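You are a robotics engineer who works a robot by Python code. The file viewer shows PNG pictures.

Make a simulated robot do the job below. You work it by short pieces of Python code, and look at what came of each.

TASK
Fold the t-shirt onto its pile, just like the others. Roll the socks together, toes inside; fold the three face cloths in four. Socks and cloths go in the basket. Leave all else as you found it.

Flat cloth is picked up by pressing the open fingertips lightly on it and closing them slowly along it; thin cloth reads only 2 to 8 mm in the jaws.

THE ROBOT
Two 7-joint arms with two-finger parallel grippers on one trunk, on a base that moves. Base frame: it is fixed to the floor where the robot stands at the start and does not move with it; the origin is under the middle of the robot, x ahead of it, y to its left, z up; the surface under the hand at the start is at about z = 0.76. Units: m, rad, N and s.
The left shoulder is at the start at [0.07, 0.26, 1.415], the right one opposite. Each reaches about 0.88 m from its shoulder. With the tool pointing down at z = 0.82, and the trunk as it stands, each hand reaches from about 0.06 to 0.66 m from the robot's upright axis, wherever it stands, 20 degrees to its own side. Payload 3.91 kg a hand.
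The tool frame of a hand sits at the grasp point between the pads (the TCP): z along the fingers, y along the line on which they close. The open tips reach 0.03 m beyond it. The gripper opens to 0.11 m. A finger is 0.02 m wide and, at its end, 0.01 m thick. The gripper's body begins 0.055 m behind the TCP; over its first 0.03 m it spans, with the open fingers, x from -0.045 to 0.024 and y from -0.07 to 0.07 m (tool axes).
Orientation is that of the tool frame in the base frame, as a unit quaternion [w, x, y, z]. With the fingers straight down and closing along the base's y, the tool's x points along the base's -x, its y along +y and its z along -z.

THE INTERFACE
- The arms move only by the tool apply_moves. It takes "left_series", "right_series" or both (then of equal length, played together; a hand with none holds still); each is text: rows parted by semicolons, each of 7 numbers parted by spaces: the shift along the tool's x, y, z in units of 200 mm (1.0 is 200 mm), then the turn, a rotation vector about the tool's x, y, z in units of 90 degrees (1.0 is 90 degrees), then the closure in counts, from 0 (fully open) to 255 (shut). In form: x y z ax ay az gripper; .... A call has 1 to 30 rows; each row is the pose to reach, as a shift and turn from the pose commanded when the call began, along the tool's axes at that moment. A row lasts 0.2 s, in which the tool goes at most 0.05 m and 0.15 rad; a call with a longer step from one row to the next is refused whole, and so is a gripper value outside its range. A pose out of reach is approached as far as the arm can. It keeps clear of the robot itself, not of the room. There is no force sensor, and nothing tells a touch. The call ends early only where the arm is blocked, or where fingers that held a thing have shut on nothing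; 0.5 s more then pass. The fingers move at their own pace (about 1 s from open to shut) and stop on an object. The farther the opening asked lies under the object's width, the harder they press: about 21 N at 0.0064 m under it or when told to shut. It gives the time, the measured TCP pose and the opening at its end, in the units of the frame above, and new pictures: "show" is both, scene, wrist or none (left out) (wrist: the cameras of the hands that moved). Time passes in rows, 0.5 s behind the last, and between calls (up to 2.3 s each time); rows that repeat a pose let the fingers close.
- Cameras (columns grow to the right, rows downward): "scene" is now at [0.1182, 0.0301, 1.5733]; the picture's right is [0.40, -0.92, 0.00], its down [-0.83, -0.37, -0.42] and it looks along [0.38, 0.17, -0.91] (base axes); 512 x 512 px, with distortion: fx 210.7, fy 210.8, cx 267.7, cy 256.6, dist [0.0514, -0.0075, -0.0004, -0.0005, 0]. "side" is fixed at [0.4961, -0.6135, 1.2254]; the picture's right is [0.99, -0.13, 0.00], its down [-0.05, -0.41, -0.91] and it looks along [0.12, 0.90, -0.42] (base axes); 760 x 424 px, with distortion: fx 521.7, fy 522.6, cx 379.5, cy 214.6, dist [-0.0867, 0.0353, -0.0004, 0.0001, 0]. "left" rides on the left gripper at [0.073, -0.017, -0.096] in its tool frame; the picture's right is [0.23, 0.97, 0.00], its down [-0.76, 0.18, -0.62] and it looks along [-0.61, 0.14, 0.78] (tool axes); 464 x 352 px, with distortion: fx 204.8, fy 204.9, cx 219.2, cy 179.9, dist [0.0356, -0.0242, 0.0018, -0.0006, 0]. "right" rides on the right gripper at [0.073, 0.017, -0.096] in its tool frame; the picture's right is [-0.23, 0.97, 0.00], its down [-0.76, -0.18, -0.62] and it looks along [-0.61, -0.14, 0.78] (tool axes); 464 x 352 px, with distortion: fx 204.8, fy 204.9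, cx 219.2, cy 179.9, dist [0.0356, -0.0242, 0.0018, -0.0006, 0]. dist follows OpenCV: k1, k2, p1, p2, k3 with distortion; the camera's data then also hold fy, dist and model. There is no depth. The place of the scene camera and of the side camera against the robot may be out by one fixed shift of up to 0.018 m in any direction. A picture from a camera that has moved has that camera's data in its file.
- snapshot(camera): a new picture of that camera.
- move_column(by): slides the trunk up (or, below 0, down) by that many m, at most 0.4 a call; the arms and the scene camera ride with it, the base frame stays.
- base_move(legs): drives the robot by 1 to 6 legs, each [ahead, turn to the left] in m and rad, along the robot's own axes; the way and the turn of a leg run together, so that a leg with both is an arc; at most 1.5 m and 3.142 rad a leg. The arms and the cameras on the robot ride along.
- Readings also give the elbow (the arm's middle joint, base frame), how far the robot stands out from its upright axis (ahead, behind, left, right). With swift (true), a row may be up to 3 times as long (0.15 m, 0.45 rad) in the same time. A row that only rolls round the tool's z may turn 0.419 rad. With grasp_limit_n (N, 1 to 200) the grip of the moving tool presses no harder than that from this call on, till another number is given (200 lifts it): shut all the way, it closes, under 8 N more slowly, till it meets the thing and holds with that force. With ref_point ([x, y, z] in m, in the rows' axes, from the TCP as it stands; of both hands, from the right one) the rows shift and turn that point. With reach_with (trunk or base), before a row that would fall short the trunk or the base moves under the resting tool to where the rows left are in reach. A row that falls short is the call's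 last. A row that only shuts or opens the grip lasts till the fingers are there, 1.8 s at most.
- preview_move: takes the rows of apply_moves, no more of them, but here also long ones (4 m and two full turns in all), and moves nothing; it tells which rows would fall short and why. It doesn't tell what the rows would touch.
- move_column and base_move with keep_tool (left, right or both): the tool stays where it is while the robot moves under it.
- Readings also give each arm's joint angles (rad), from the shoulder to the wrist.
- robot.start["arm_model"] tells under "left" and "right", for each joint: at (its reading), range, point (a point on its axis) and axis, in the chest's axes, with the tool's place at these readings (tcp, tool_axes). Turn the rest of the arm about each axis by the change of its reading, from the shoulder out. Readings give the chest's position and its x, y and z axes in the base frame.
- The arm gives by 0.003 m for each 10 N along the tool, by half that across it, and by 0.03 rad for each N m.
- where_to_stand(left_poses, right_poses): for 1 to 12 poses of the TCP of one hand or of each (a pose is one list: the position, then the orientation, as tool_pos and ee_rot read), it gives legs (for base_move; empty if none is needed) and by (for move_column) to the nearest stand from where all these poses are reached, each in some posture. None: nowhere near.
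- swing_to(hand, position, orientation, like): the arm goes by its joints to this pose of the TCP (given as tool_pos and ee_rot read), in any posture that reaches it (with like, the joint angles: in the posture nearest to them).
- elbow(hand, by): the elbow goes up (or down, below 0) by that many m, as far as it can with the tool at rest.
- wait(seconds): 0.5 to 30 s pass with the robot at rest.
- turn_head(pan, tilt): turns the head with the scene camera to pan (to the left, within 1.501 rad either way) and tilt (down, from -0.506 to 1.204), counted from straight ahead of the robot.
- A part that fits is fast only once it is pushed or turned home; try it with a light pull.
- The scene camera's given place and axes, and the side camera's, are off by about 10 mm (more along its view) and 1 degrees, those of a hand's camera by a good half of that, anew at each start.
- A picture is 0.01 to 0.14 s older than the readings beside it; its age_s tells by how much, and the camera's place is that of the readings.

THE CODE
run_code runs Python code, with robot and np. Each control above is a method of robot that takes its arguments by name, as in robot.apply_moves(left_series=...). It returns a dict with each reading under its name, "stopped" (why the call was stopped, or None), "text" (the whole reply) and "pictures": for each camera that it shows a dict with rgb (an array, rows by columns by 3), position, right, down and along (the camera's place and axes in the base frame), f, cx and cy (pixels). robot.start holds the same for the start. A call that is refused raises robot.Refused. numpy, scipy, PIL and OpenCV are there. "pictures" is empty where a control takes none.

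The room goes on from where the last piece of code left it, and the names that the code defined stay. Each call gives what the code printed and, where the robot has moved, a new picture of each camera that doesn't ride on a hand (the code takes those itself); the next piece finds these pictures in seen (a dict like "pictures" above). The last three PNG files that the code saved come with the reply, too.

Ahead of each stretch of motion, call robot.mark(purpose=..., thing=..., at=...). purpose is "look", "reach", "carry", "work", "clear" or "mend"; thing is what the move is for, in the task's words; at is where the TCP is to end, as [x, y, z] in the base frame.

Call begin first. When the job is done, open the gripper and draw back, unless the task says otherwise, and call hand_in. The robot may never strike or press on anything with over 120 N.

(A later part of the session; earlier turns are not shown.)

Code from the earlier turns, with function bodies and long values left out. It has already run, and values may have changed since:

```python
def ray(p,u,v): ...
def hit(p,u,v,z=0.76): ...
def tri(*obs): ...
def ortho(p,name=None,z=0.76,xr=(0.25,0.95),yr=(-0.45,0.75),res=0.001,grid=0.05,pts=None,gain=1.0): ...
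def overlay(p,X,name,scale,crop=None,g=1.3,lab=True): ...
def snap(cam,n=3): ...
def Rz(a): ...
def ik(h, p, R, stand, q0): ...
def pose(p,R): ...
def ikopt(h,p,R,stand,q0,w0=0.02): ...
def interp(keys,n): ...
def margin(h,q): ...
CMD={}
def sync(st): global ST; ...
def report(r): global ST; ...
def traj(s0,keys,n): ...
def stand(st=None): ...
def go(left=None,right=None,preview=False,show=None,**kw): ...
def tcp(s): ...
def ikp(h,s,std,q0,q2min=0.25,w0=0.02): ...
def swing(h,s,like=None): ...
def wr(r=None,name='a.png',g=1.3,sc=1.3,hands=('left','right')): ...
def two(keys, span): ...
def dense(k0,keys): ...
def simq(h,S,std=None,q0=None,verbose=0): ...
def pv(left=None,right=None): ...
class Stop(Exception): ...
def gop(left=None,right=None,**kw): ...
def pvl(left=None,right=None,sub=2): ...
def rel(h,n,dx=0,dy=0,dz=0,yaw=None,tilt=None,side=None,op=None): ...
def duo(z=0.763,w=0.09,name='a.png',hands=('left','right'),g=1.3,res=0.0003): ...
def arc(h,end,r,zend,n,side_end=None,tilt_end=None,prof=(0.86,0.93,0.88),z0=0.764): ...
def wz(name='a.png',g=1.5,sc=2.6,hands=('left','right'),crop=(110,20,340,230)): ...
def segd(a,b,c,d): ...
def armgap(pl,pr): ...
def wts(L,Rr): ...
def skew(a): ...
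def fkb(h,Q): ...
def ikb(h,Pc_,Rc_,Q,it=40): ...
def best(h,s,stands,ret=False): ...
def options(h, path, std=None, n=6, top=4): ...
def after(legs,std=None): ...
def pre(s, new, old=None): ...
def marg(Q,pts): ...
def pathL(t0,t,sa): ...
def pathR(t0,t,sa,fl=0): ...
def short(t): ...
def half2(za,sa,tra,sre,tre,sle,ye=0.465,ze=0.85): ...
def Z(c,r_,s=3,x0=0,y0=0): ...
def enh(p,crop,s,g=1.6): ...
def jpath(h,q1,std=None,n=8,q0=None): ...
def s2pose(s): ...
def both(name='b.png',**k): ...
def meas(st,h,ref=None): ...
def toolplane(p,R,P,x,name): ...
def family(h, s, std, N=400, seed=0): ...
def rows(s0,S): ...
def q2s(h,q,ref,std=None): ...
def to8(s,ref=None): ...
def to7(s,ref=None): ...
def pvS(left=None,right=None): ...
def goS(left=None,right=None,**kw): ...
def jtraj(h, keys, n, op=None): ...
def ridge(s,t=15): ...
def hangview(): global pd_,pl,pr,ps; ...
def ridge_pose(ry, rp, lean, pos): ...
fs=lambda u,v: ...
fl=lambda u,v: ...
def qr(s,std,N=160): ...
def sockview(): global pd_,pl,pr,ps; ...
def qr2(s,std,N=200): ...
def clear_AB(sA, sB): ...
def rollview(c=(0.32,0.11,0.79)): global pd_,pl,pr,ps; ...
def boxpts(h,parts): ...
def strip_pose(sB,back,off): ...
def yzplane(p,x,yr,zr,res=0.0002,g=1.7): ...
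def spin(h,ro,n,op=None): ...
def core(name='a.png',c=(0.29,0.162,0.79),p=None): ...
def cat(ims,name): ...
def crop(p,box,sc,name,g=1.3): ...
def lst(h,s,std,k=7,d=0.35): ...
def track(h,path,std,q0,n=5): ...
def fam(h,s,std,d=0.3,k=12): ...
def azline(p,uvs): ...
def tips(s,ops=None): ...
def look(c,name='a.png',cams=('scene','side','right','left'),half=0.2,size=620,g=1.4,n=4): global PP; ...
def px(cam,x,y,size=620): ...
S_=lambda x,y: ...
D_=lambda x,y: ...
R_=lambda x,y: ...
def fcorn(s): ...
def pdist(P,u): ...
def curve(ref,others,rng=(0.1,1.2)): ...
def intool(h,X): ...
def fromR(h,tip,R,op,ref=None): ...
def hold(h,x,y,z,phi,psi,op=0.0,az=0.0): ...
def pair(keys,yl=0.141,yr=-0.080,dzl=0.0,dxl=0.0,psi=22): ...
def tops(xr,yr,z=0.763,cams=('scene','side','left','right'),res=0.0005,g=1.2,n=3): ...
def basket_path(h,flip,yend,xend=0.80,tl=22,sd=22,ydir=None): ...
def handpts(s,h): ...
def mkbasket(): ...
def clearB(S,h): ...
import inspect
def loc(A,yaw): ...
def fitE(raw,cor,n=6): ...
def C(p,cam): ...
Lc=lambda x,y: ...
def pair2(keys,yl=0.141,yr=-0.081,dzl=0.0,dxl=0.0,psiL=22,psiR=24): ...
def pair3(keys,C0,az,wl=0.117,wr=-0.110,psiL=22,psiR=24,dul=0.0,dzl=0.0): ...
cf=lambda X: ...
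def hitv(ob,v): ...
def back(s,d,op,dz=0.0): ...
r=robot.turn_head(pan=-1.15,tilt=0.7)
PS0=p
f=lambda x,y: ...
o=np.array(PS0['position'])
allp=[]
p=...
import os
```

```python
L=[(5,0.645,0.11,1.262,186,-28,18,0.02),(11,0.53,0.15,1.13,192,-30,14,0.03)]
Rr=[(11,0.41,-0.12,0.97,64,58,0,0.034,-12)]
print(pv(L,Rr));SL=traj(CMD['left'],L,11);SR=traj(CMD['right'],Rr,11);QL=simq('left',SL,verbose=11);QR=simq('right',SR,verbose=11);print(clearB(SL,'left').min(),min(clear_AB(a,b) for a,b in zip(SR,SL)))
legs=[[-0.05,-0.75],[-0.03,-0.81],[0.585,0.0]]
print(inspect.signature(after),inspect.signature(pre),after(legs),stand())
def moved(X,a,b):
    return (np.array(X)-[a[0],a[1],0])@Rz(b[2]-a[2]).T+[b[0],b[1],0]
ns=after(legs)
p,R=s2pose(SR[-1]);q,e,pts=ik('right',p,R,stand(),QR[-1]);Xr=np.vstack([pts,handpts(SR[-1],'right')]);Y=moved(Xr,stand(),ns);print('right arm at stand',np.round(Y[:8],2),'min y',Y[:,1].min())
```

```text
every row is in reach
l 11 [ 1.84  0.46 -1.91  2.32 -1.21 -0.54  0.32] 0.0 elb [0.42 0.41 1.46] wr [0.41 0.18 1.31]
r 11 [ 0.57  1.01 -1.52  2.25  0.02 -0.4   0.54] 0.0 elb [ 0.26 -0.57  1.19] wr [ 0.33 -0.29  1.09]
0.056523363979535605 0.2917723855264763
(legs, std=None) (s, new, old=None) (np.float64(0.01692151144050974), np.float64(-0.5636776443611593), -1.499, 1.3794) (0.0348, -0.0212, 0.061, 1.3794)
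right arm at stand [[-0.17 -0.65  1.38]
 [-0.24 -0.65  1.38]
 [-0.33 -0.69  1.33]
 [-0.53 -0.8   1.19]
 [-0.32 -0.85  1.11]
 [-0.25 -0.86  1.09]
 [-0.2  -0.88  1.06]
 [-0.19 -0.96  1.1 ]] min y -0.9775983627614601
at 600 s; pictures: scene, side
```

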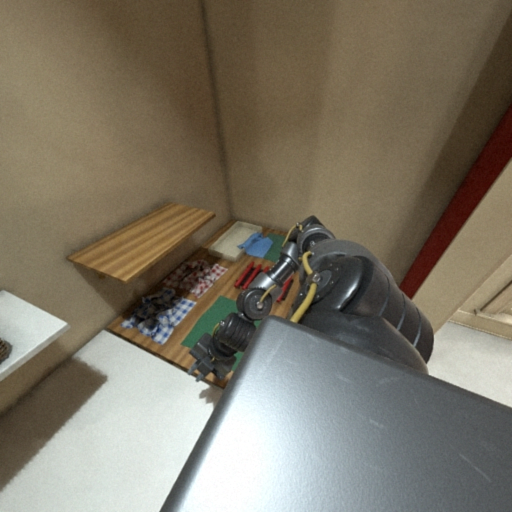

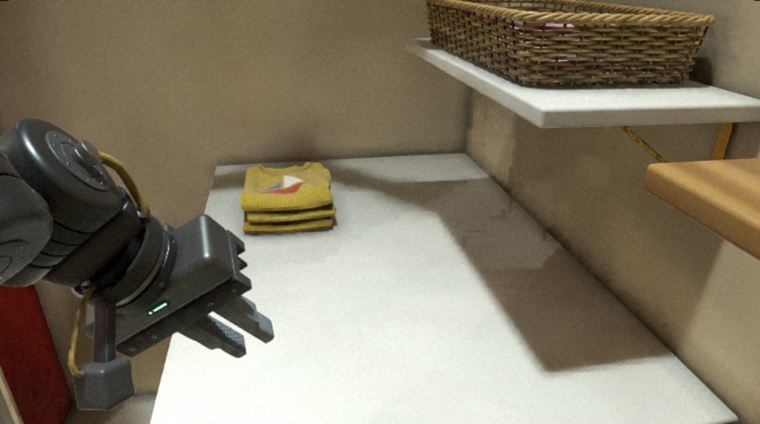

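```python
robot.mark(purpose='clear',thing='pink face cloth',at=tcp(SL[-1]))
r=gop(L,Rr)
robot.mark(purpose='reach',thing='blue face cloth',at=[0.62,-0.94,0.85])
r=robot.base_move(legs=[[-0.06,-0.75]]);sync(r);report(r);print(r['stopped'])
PS1=snap('scene',4);overlay(PS1,None,'a.png',2.2,g=1.2);
```

```text
t 603.2 stopped: None base [0.0355, -0.0187, 0.061] chest z 1.3798
  left tip [  0.5293   0.1494   1.1307 192.0064 -29.7846  14.0676   0.0307] err mm [-0.7 -0.6  0.7] q [ 1.85  0.46 -1.92  2.32 -1.2  -0.53  0.32] elb [0.42, 0.406, 1.467]
  right tip [  0.4095  -0.1202   0.9697  64.4435  58.0223   0.       0.0347 -11.5249] err mm [-0.5 -0.2 -0.3] q [ 0.55  1.02 -1.49  2.24 -0.   -0.39  0.55] elb [0.259, -0.574, 1.189]
t 606.0 stopped: None base [-0.0206, -0.0006, -0.691] chest z 1.3798
  left tip [  0.4569  -0.2163   1.1315 148.9526 -29.7585  14.0338   0.0307] err mm [0. 0. 0.] q [ 1.85  0.46 -1.91  2.32 -1.2  -0.53  0.32] elb [0.552, 0.046, 1.467]
  right tip [  0.185   -0.3315   0.9701  21.3191  57.978    0.       0.0347 -11.6152] err mm [0. 0. 0.] q [ 0.55  1.02 -1.49  2.24 -0.   -0.39  0.55] elb [-0.234, -0.56, 1.189]
None
at 606 s; pictures: scene, side, a.png
```

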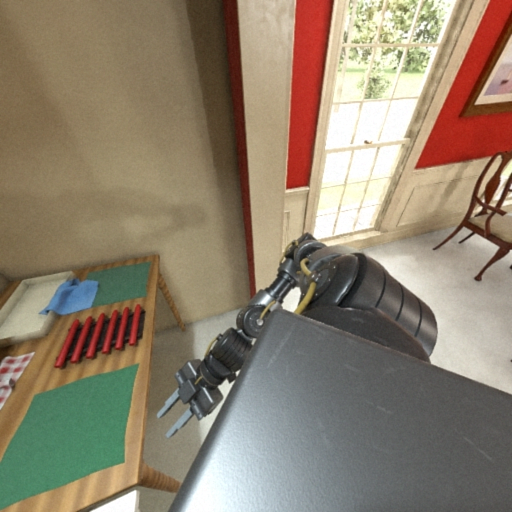

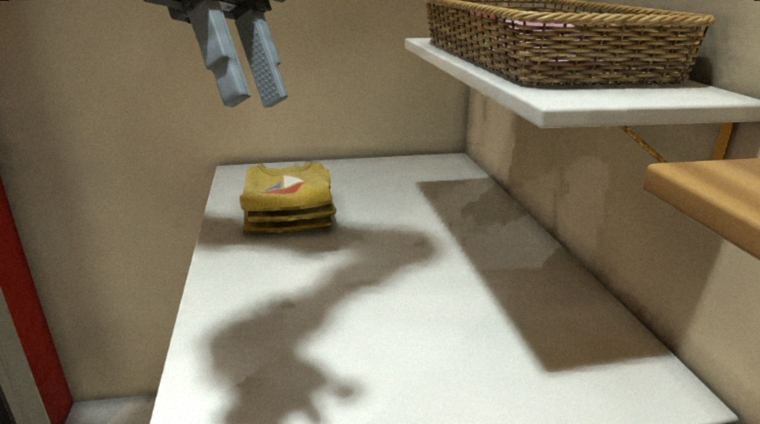

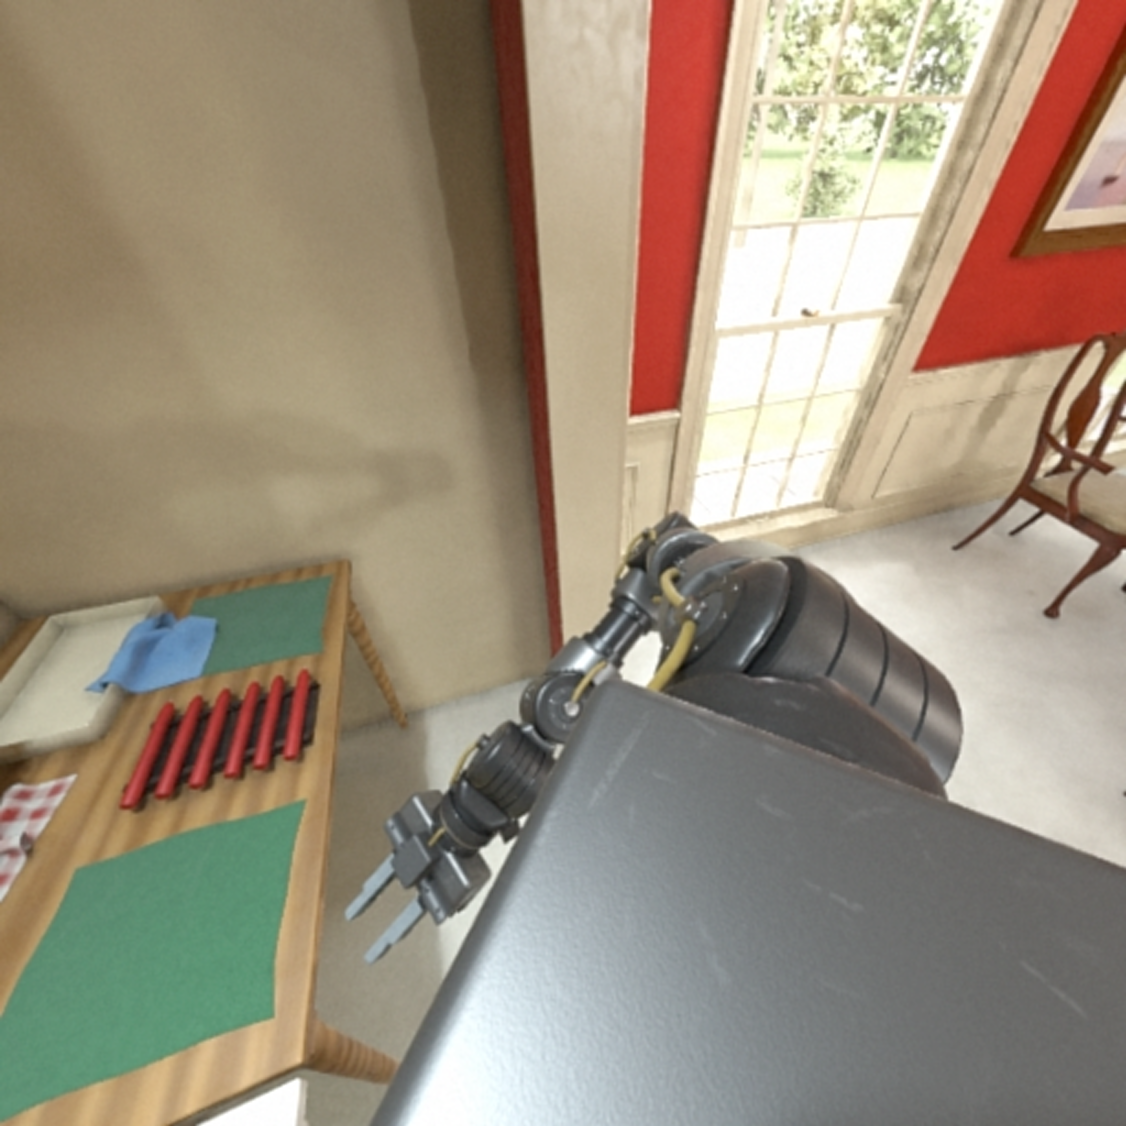

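```python
g=lambda x,y:(PS1,x/2.2-0.5,y/2.2-0.5)
def vert(a,b):
    A=[];B=[]
    for ob in(a,b):
        d=ray(*ob)[:2];n=np.array([-d[1],d[0]]);A.append(n);B.append(n@np.array(ob[0]['position'])[:2])
    return np.linalg.solve(A,B)
print(PS1['position'])
print('stub corner',vert(f(1100,560),g(543,330)),'stub back',vert(f(1130,712),g(634,330)))
print('chair feet',hit(*g(955,548),0),hit(*g(1052,615),0),hit(*g(1124,795),0))
print('table edge',hit(*g(349,562),0.76),hit(*g(305,1063),0.76),'far leg foot',hit(*g(405,724),0))
print('near corner',tri(f(630,619),g(202,674)),'tray corner',tri(f(568,592),g(85,689)))
cat([ortho(PS1,None,z=0.765,xr=(0.36,1.04),yr=(-1.34,-0.6),res=0.001,grid=0.05,gain=1.1),overlay(PS1,None,None,9,(25,260,110,335),1.1)],'a.png')
```

```text
[-0.0174 -0.1426  1.5787]
stub corner [-0.181  -1.0349] stub back [-0.363  -1.0628]
chair feet [-2.4052 -1.5241  0.    ] [-2.3982 -1.0229  0.    ] [-1.8377 -0.3681  0.    ]
table edge [ 0.3536 -1.2645  0.76  ] [ 0.2951 -0.2913  0.76  ] far leg foot [ 0.3981 -1.2438  0.    ]
near corner (array([ 0.6233, -0.9821,  0.7303]), [array([ 0.1, -0.5]), array([0.1, 0.6])]) tray corner (array([ 0.8127, -0.9841,  0.7518]), [array([ 0.2, -0.6]), array([0.2, 0.9])])
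at 606 s; pictures: a.png
```

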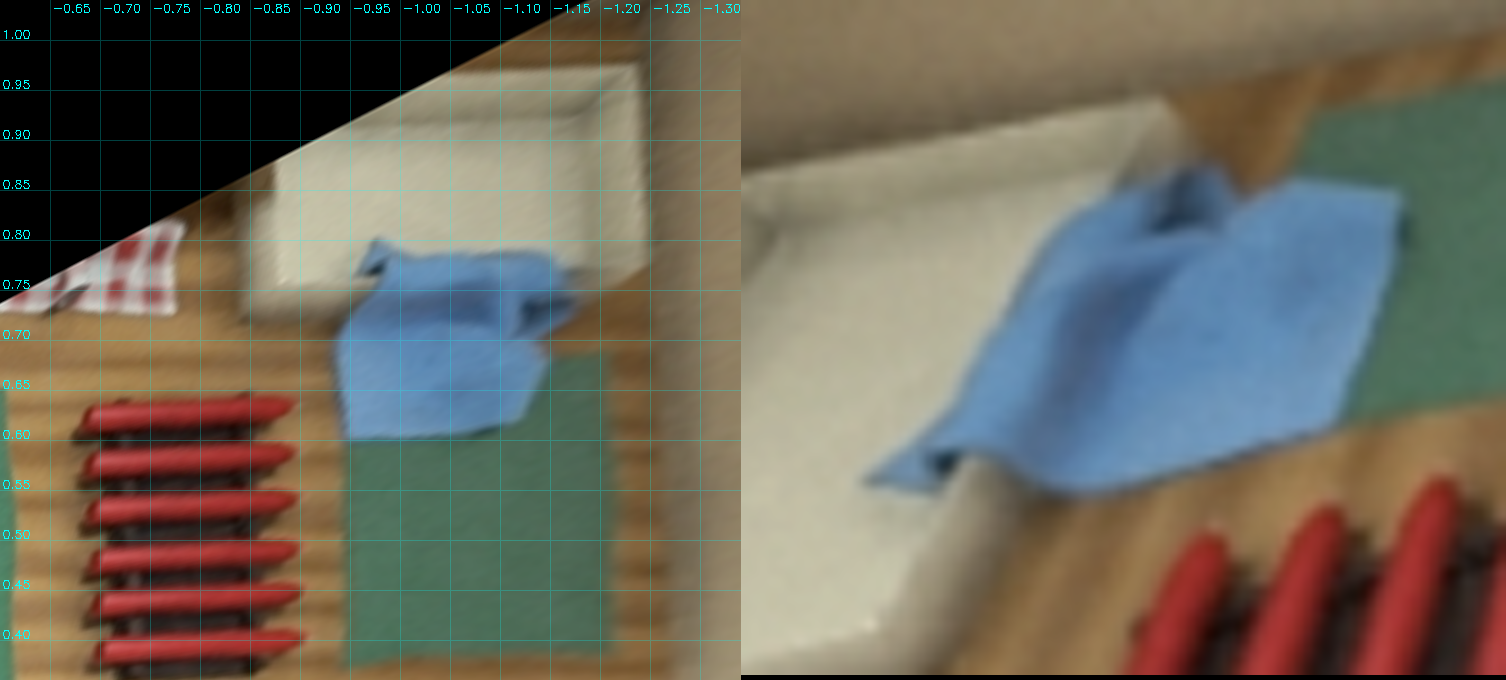

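```python
r=robot.base_move(legs=[[0.0,-0.815],[0.55,0.0]]);sync(r);report(r);print(r['stopped'])
robot.mark(purpose='look',thing='blue face cloth',at=tcp(CMD['left']))
r=robot.turn_head(pan=0.75,tilt=0.85);sync(r)
PS2=snap('scene',6);PL2=snap('left',3)
cat([ortho(PS2,None,z=0.765,xr=(0.50,0.90),yr=(-1.24,-0.84),res=0.0005,grid=0.02,gain=1.1)],'a.png');overlay(PL2,None,'b.png',2);
```

```text
t 611.5 stopped: None base [0.0227, -0.5556, -1.482] chest z 1.3798
  left tip [  0.2053  -1.0471   1.1324 103.4364 -29.8755  14.1646   0.0307] err mm [0. 0. 0.] q [ 1.85  0.46 -1.91  2.32 -1.2  -0.53  0.32] elb [0.459, -0.933, 1.467]
  right tip [ -0.0674  -0.9338   0.9705 -24.1139  58.087    0.       0.0347 -11.6362] err mm [0. 0. 0.] q [ 0.55  1.02 -1.49  2.24 -0.   -0.39  0.55] elb [-0.525, -0.796, 1.189]
None
at 614 s; pictures: scene, side, a.png, b.png
```

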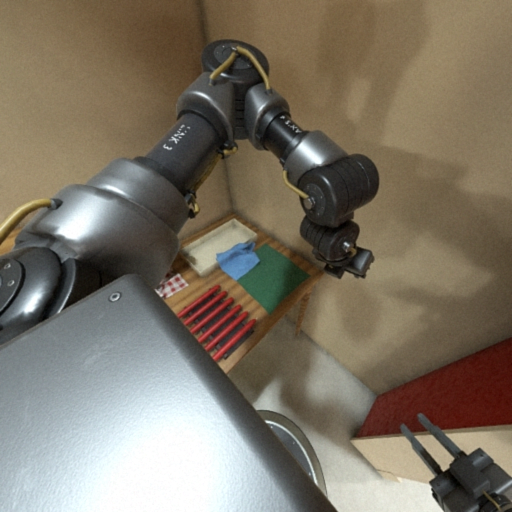

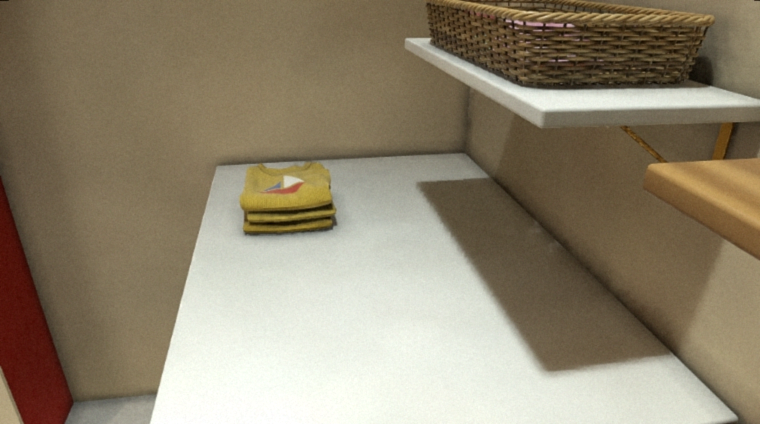

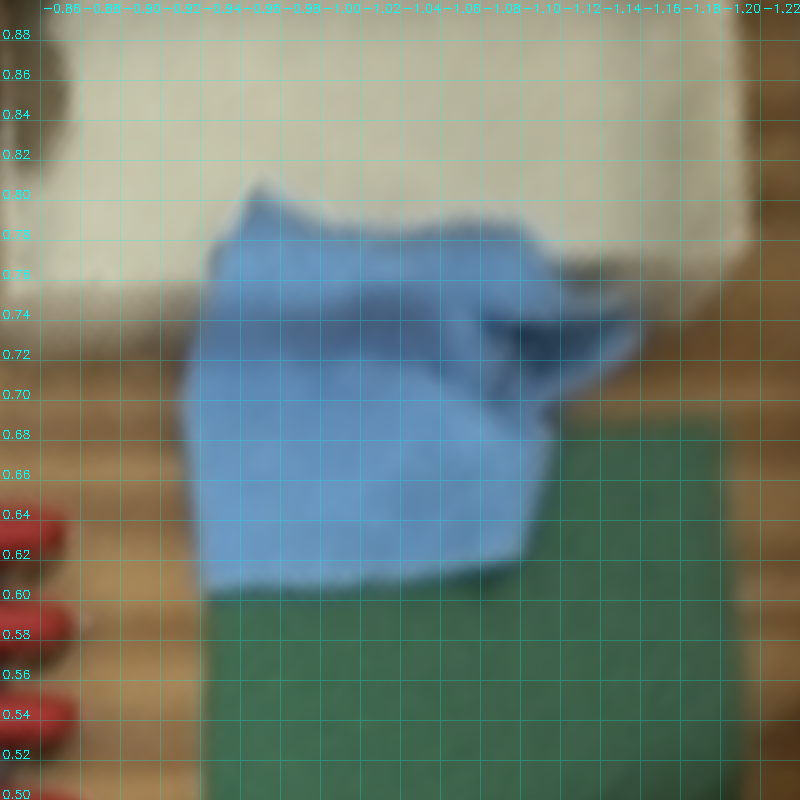

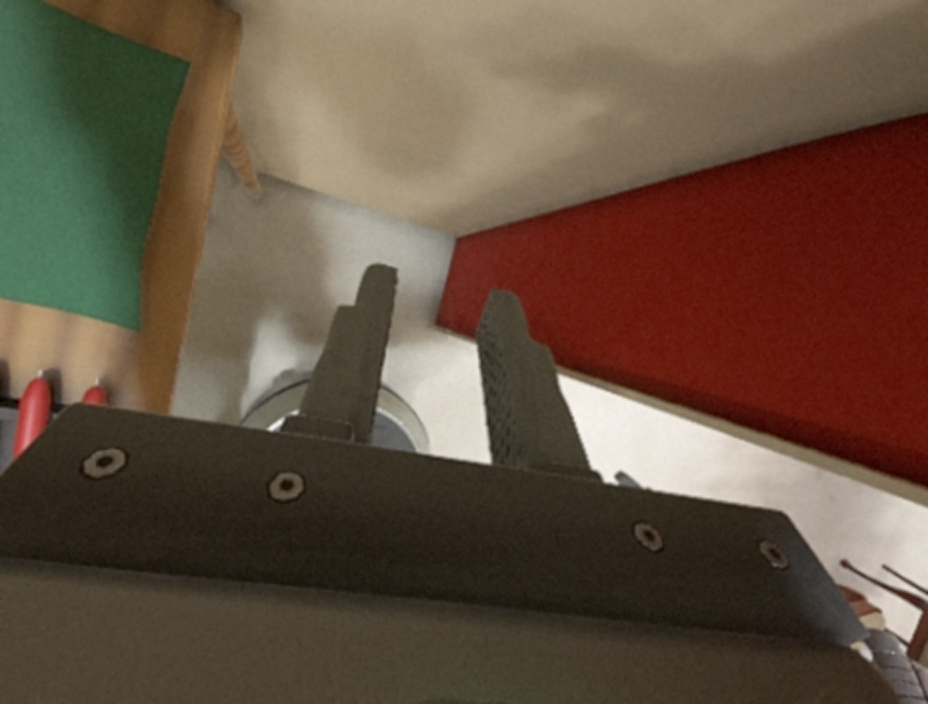

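```python
print(stand(),CMD)
cat([overlay(PS2,None,None,11,(205,228,275,288),1.15),ortho(PS2,None,z=0.795,xr=(0.55,0.88),yr=(-1.2,-0.86),res=0.0005,grid=0.02,gain=1.15)],'a.png')
cat([ortho(p,None,z=0.795,xr=(0.55,0.88),yr=(-1.2,-0.86),res=0.0005,grid=0.02,gain=1.15) for p in(PS0,PS1)],'b.png')
```

```text
(0.0224, -0.5583, -1.482, 1.3798) {'left': array([  0.2052,  -1.049 ,   1.1314, 103.4001, -29.8102,  14.0625,   0.03  ]), 'right': array([ -0.0675,  -0.9353,   0.9699, -24.2154,  57.9856,   0.    ,   0.034 , -11.6074])}
at 614 s; pictures: a.png, b.png
```

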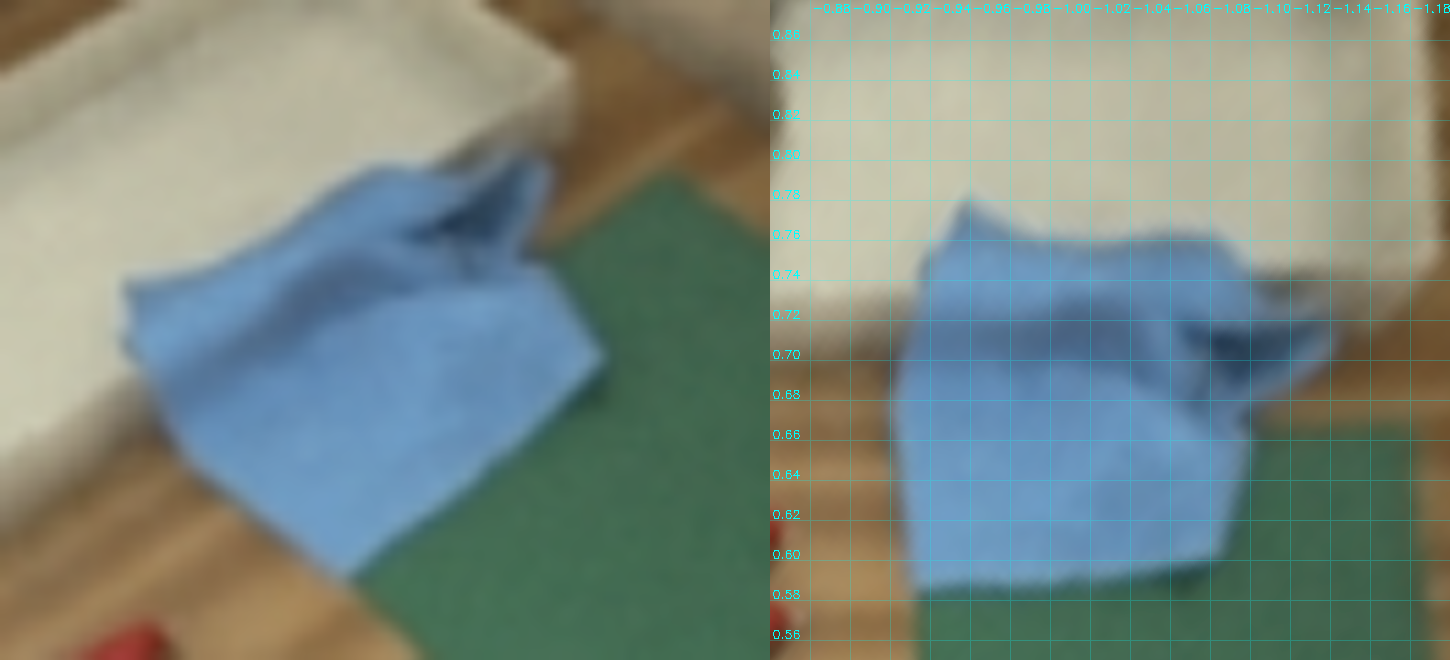

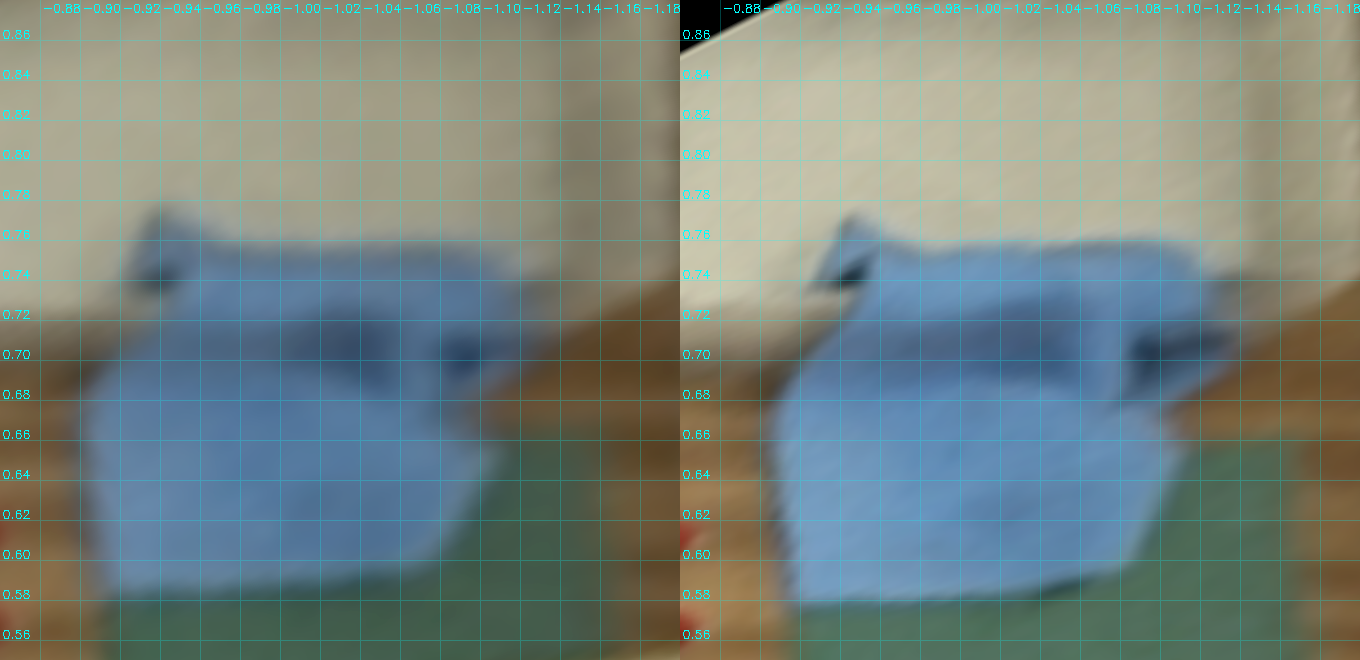

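```python
print('shelf',hit(*f(517,513),1.107),hit(*f(300,670),1.107),hit(*f(412,486),1.107))
L=[(7,0.42,-1.0,1.07,122,-31,8,0.03),(14,0.665,-0.96,0.94,140,-34,0,0.03)]
print(pv(L,None));SL=traj(CMD['left'],L,14);Q=simq('left',SL,verbose=2)
for s in([0.79,-0.945,0.785,150,-35,0,0.03],[0.79,-0.945,0.785,120,-40,0,0.03],[0.79,-0.945,0.785,170,-40,10,0.03]):
    simq('left',traj(SL[-1],[(8,*s)],8),q0=Q[-1],verbose=8)
```

```text
shelf [ 0.7404 -0.7692  1.107 ] [ 0.7281 -0.3216  1.107 ] [ 0.9974 -0.7603  1.107 ]
every row is in reach
l 2 [ 1.85  0.53 -1.96  2.37 -1.23 -0.56  0.37] 0.0 elb [ 0.48 -0.92  1.46] wr [ 0.26 -0.92  1.31]
l 4 [ 1.83  0.66 -2.02  2.41 -1.26 -0.63  0.4 ] 0.0 elb [ 0.52 -0.89  1.45] wr [ 0.31 -0.91  1.29]
l 6 [ 1.8   0.84 -2.08  2.4  -1.26 -0.7   0.32] 0.0 elb [ 0.57 -0.85  1.43] wr [ 0.36 -0.89  1.27]
l 8 [ 1.74  1.02 -2.1   2.32 -1.2  -0.75  0.15] 0.0 elb [ 0.61 -0.8   1.4 ] wr [ 0.41 -0.89  1.24]
l 10 [ 1.62  1.21 -2.11  2.15 -0.99 -0.8  -0.15] 0.0 elb [ 0.64 -0.73  1.37] wr [ 0.48 -0.88  1.2 ]
l 12 [ 1.51  1.28 -2.14  1.94 -0.76 -0.78 -0.37] 0.0 elb [ 0.65 -0.7   1.36] wr [ 0.54 -0.88  1.15]
l 14 [ 1.45  1.28 -2.17  1.81 -0.64 -0.74 -0.43] 0.0 elb [ 0.65 -0.7   1.35] wr [ 0.57 -0.88  1.12]
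l 8 [ 0.99  0.99 -2.23  0.99 -0.2  -0.34 -0.35] 0.0 elb [ 0.61 -0.76  1.24] wr [ 0.68 -0.88  0.97]
l 8 [ 0.86  1.04 -2.34  0.89  0.34 -0.17 -0.78] 0.0 elb [ 0.61 -0.72  1.22] wr [ 0.72 -0.82  0.95]
l 8 [ 0.95  0.97 -2.17  1.   -0.23 -0.51 -0.08] 0.0 elb [ 0.6  -0.76  1.23] wr [ 0.66 -0.88  0.95]
at 614 s; pictures: scene, side
```

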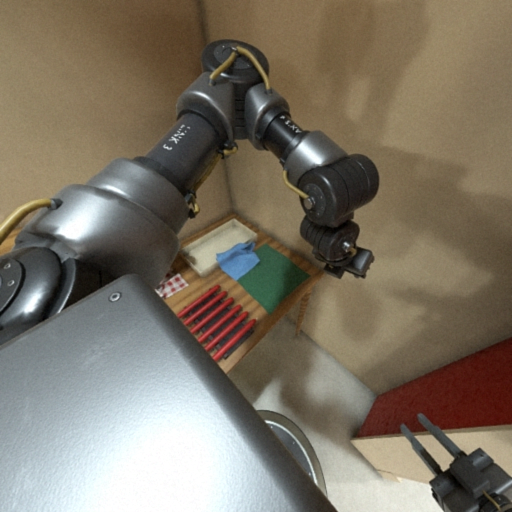

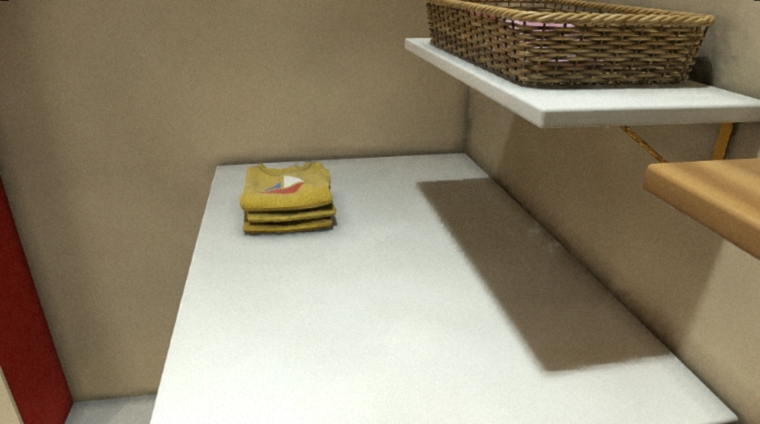

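```python
pD=snap('side',2);X,res=tri(f(300,670),(pD,648,166));print('shelf near-left top',X,res);SHC=hit(*f(517,513),X[2]);print('near-right',SHC)
def armclear(Q,S):
    out=[]
    for q,s in zip(Q,S):
        p,R=s2pose(s);pts=ik('left',p,R,stand(),q)[2];P=np.vstack([np.linspace(pts[i],pts[i+1],12) for i in(2,3,4,5)])
        def d(P):
            e=np.maximum(0,np.c_[SHC[0]-0.005-P[:,0],SHC[1]-0.005-P[:,1],np.abs(P[:,2]-SHC[2]+0.011)-0.011]);return np.linalg.norm(e,axis=1).min()
        out.append(min(d(P)-0.065,d(handpts(s,'left'))))
    return np.round(out,3)
c=armclear(Q,SL);print(c)
if c.min()>0.03:
    robot.mark(purpose='reach',thing='blue face cloth',at=tcp(SL[-1]))
    r=goS(SL[:10],None);PLa=snap('left',3);r=goS(SL[10:],None);PLb=snap('left',4)
    overlay(PLa,None,'a.png',3,(0,0,464,240),1.1);overlay(PLb,None,'b.png',3,(0,0,464,240),1.1)
```

```text
shelf near-left top [ 0.7202 -0.3191  1.1103] [array([0.5, 0.6]), array([ 2.7, -2.6])]
near-right [ 0.7362 -0.7647  1.1103]
[0.394 0.385 0.37  0.35  0.325 0.298 0.273 0.249 0.225 0.199 0.168 0.143 0.125 0.118]
t 616.5 stopped: None base [0.0227, -0.5555, -1.482] chest z 1.3802
  left tip [  0.5428  -0.9786   1.0109 131.3876 -32.3427   3.9801   0.0307] err mm [-0.2  0.3  0.3] q [ 1.64  1.21 -2.14  2.15 -0.99 -0.8  -0.14] elb [0.644, -0.736, 1.375]
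  right tip [ -0.0676  -0.9353   0.9699 -24.2154  57.9856   0.       0.0347 -11.6074] err mm [-0.1  0.   0. ] q [ 0.55  1.02 -1.49  2.24 -0.   -0.39  0.55] elb [-0.525, -0.796, 1.189]
t 618.0 stopped: None base [0.0227, -0.5555, -1.482] chest z 1.3801
  left tip [  0.6647  -0.9595   0.9402 139.9637 -33.8364   0.173    0.0307] err mm [-0.3  0.5  0.2] q [ 1.44  1.3  -2.15  1.81 -0.64 -0.74 -0.44] elb [0.654, -0.699, 1.347]
  right tip [ -0.0675  -0.9353   0.9699 -24.2154  57.9856   0.       0.0347 -11.6074] err mm [0. 0. 0.] q [ 0.55  1.02 -1.49  2.24 -0.   -0.39  0.55] elb [-0.525, -0.796, 1.189]
at 618 s; pictures: scene, side, a.png, b.png
```

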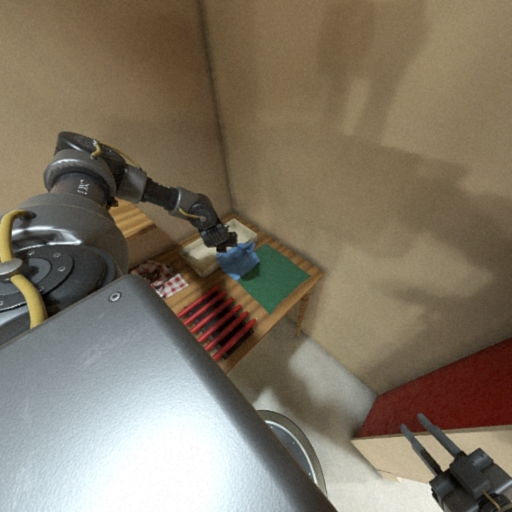

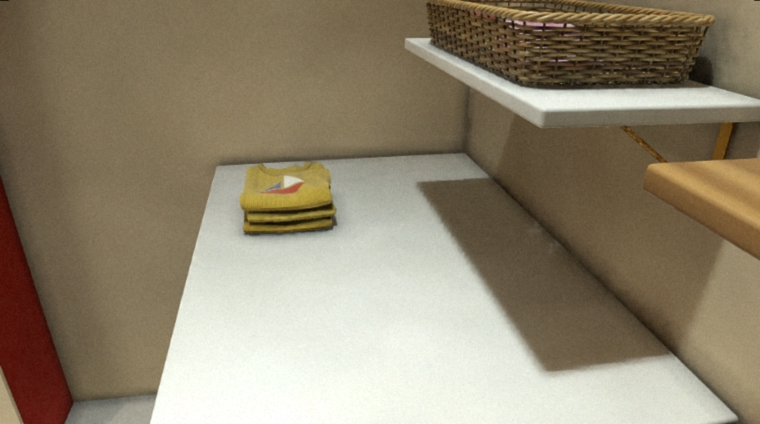

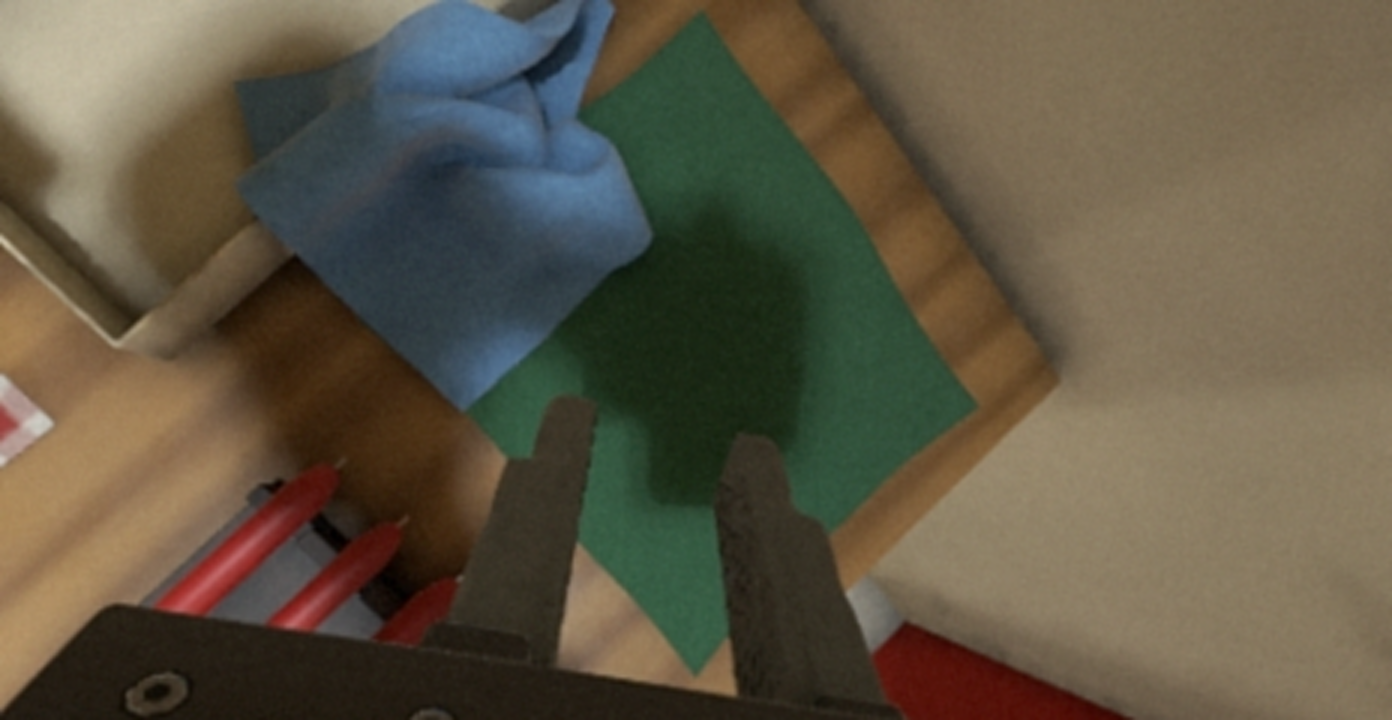

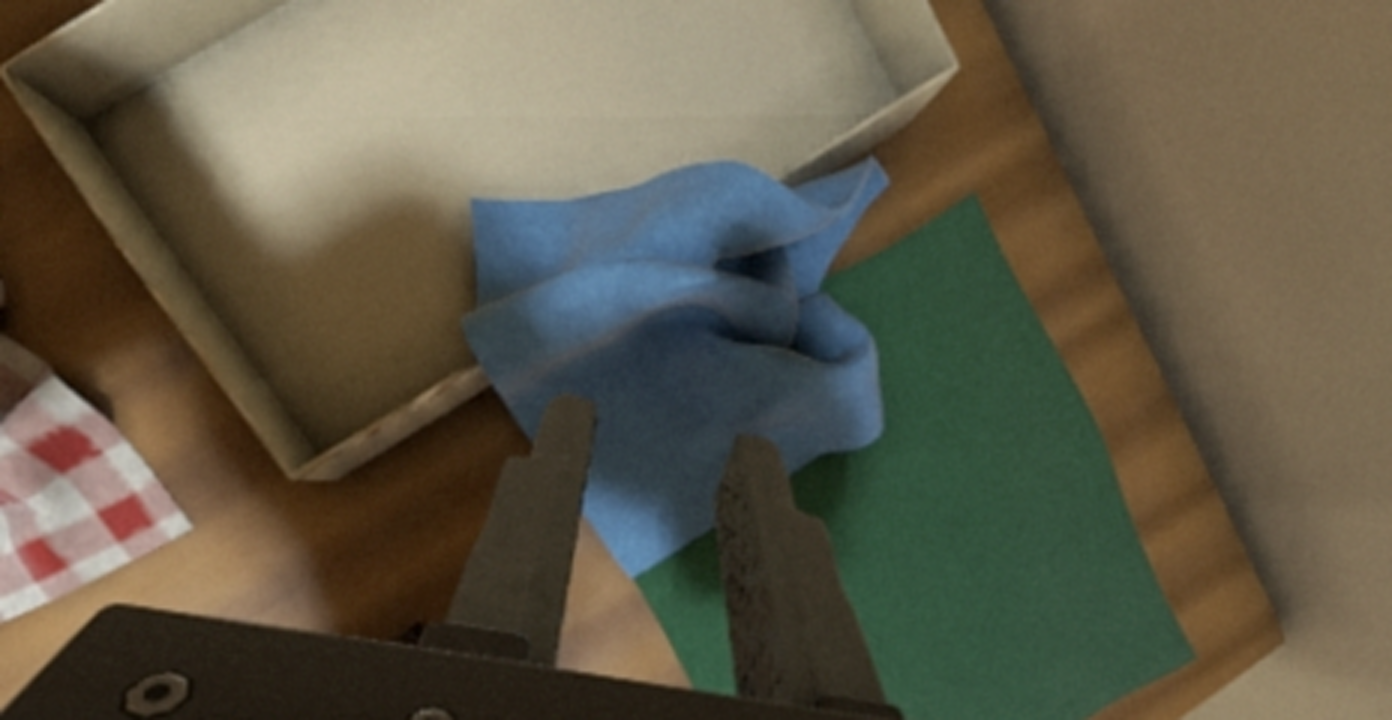

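```python
a_=lambda x,y:(PLa,x/3-0.5,y/3-0.5);b_=lambda x,y:(PLb,x/3-0.5,y/3-0.5)
for n,pa,pb in(('near-left',(465,412),(635,580)),('left crest',(238,187),(462,320)),('far-left',(236,82),(472,199)),('far-right?',(613,8),(888,181)),('near-right fold',(652,235),(882,432)),('tray corner',(120,347),(295,478)),('felt far-right',(703,13),(975,195)),('felt near-right',(978,405),(1196,657)),('towel',(52,424),(192,527))):
    X,res=tri(a_(*pa),b_(*pb));print(n,X,res)
overlay(snap('left',8),None,'a.png',8,(140,40,310,160),1.3);overlay(PLa,None,'b.png',8,(65,0,235,145),1.3);
```

```text
near-left [ 0.6088 -0.9402  0.7634] [array([ 0., -0.]), array([-0.,  0.])]
left crest [ 0.7536 -0.9311  0.7912] [array([ 0.2, -0.2]), array([-0.2,  0.2])]
far-left [ 0.8085 -0.964   0.7614] [array([-0.1,  0.1]), array([ 0.1, -0.1])]
far-right? [ 0.7221 -1.1504  0.7708] [array([-0., -0.]), array([0., 0.])]
near-right fold [ 0.6151 -1.0865  0.7828] [array([-0.3,  0.6]), array([ 0.6, -0.6])]
tray corner [ 0.7264 -0.8381  0.8   ] [array([-0.2,  0.1]), array([ 0.2, -0. ])]
felt far-right [ 0.6967 -1.2007  0.7573] [array([-0.,  0.]), array([ 0., -0.])]
felt near-right [ 0.399  -1.2076  0.7627] [array([-0.1,  0.1]), array([ 0.2, -0.1])]
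towel [ 0.7378 -0.7704  0.7585] [array([ 0.2, -0.1]), array([-0.2,  0.1])]
at 618 s; pictures: a.png, b.png
```

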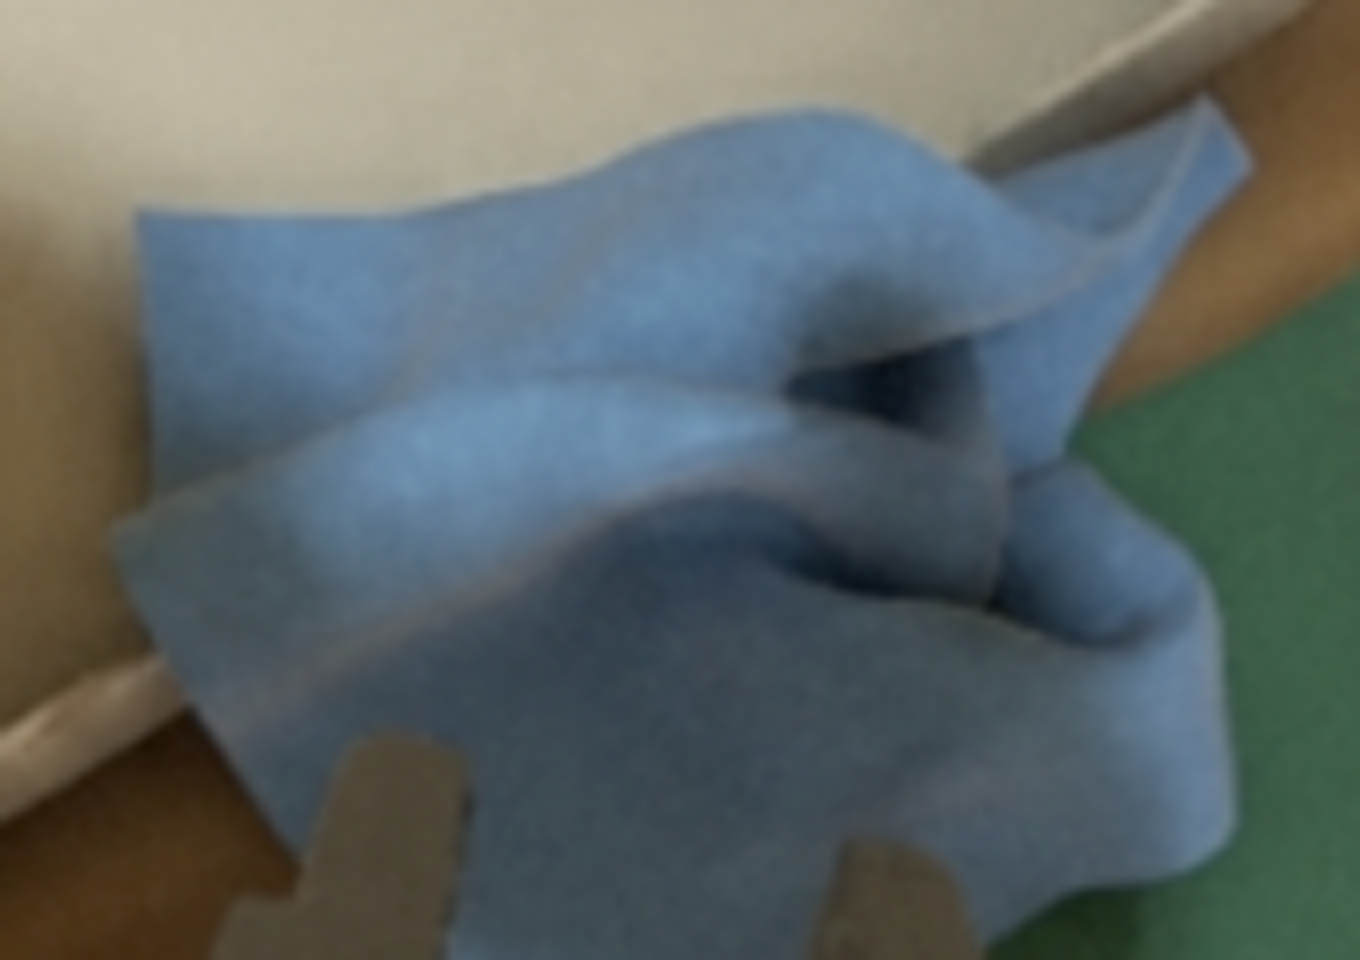

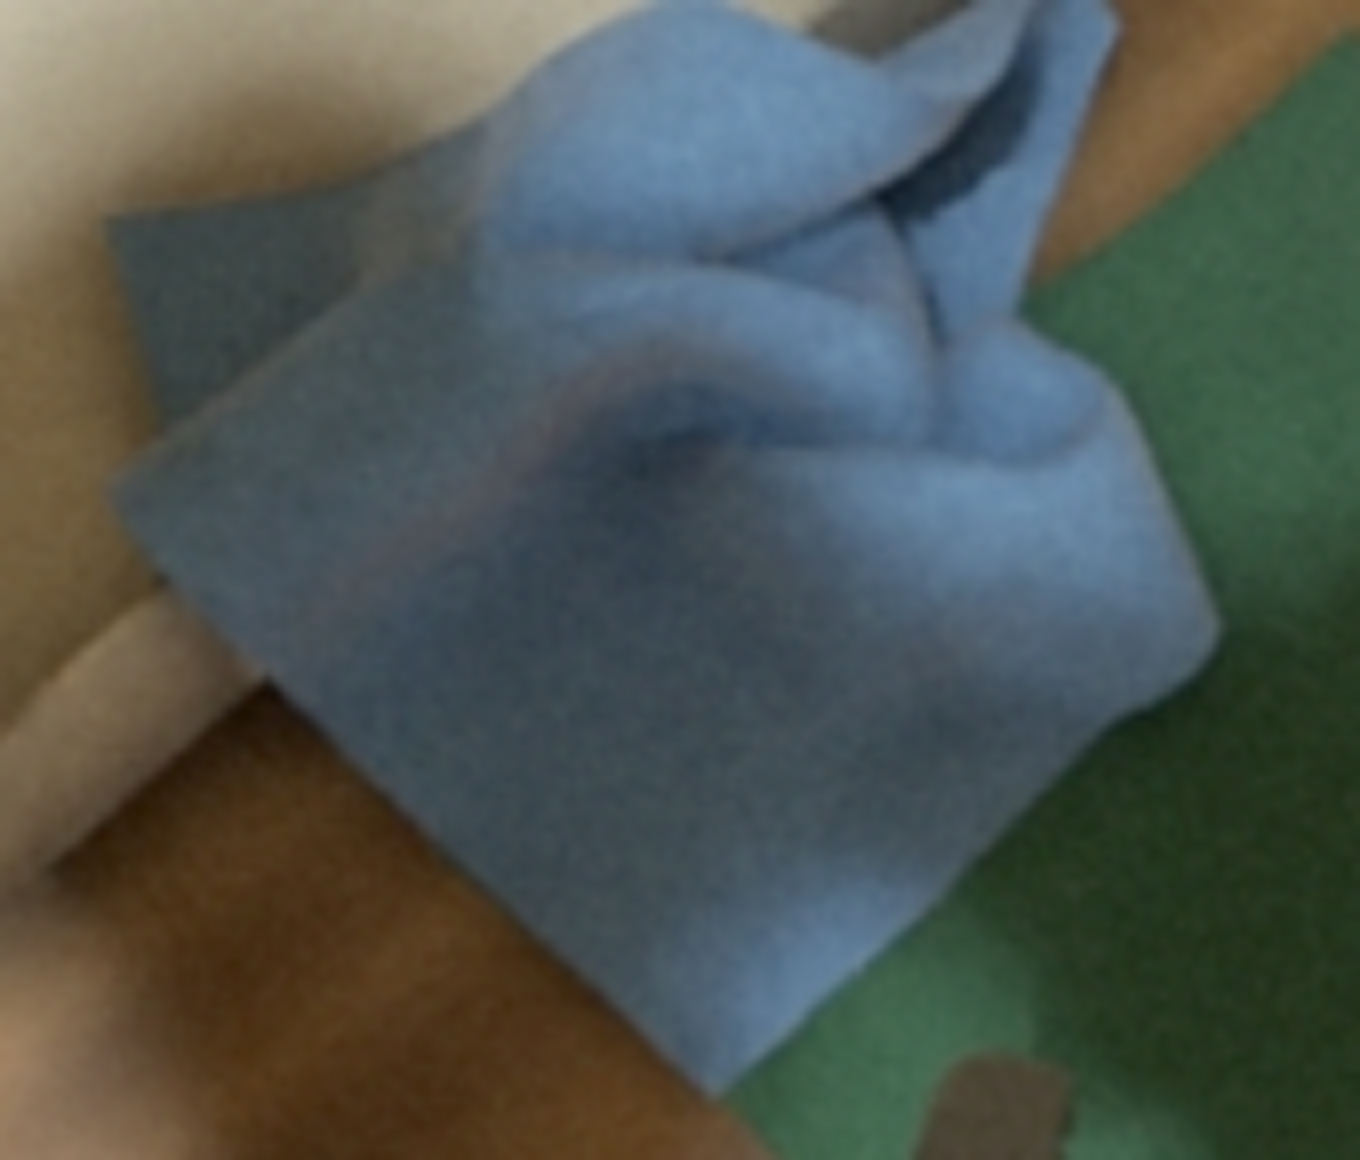

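```python
z_=lambda x,y:(PLb,140+(x+0.5)/8-0.5,40+(y+0.5)/8-0.5)
Cn=hit(*z_(136,210),0.765);e1=hit(*z_(390,216),0.766)-Cn;e2=hit(*z_(152,450),0.766)-Cn
print(Cn,e1,np.degrees(np.arctan2(e1[1],e1[0])),e2,np.degrees(np.arctan2(e2[1],e2[0])))
e1/=np.linalg.norm(e1);e1[2]=0;n1=np.array([e1[1],-e1[0],0]);print(n1)
G=Cn+e1*0.012+n1*0.020;yaw1=np.degrees(np.arctan2(e1[1],e1[0]))%360;print(G,yaw1)
st=stand()
for dz in(0.14,0.17,0.20,0.23):
  for t in(0,10):
    s=[G[0],G[1],0.767+dz,yaw1,t,0,0.034];S=traj(CMD['left'],[(14,*s)],14);Q=simq('left',S);p,R=s2pose(S[-1]);q,e,pts=ik('left',p,R,st,Q[-1])
    P=np.vstack([np.linspace(pts[i],pts[i+1],12) for i in(2,3,4,5)])-[0,0,dz];ee=np.maximum(0,np.c_[SHC[0]-0.005-P[:,0],SHC[1]-0.005-P[:,1],np.abs(P[:,2]-SHC[2]+0.011)-0.011])
    print(dz,t,np.round(q,2),round(e,4),'elb',np.round(pts[3]-[0,0,dz],2),'shelf gap',round(np.linalg.norm(ee,axis=1).min()-0.065,3))
```

```text
[ 0.807  -0.9631  0.765 ] [-0.0207 -0.0394  0.001 ] -117.68290101311753 [-0.0367  0.0187  0.001 ] 152.92170284826645
[-0.8853  0.4645  0.    ]
[ 0.7837 -0.9644  0.765 ] 242.31709898688246
0.14 0 [ 1.21  0.81 -2.24  0.26 -0.92  0.77  0.81] 0.0001 elb [ 0.57 -0.83  1.12] shelf gap 0.093
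0.14 10 [ 1.16  0.92 -1.91  0.3  -0.95  0.67  0.63] 0.0 elb [ 0.59 -0.81  1.13] shelf gap 0.052
0.17 0 [ 1.28  0.85 -2.1   0.29 -1.09  0.63  0.65] 0.0001 elb [ 0.58 -0.83  1.12] shelf gap 0.087
0.17 10 [ 1.24  1.01 -1.81  0.46 -1.06  0.51  0.59] 0.0 elb [ 0.61 -0.79  1.13] shelf gap 0.03
0.2 0 [ 1.36  0.91 -1.96  0.37 -1.22  0.46  0.57] 0.0001 elb [ 0.59 -0.82  1.11] shelf gap 0.072
0.2 10 [ 1.33  1.08 -1.79  0.58 -1.12  0.44  0.6 ] 0.0 elb [ 0.62 -0.77  1.12] shelf gap 0.015
0.23 0 [ 1.44  0.97 -1.91  0.47 -1.29  0.36  0.56] 0.0 elb [ 0.6  -0.81  1.11] shelf gap 0.057
0.23 10 [ 1.41  1.12 -1.79  0.65 -1.19  0.39  0.6 ] 0.0 elb [ 0.63 -0.76  1.11] shelf gap 0.006
at 618 s; pictures: none, as the robot has not moved
```

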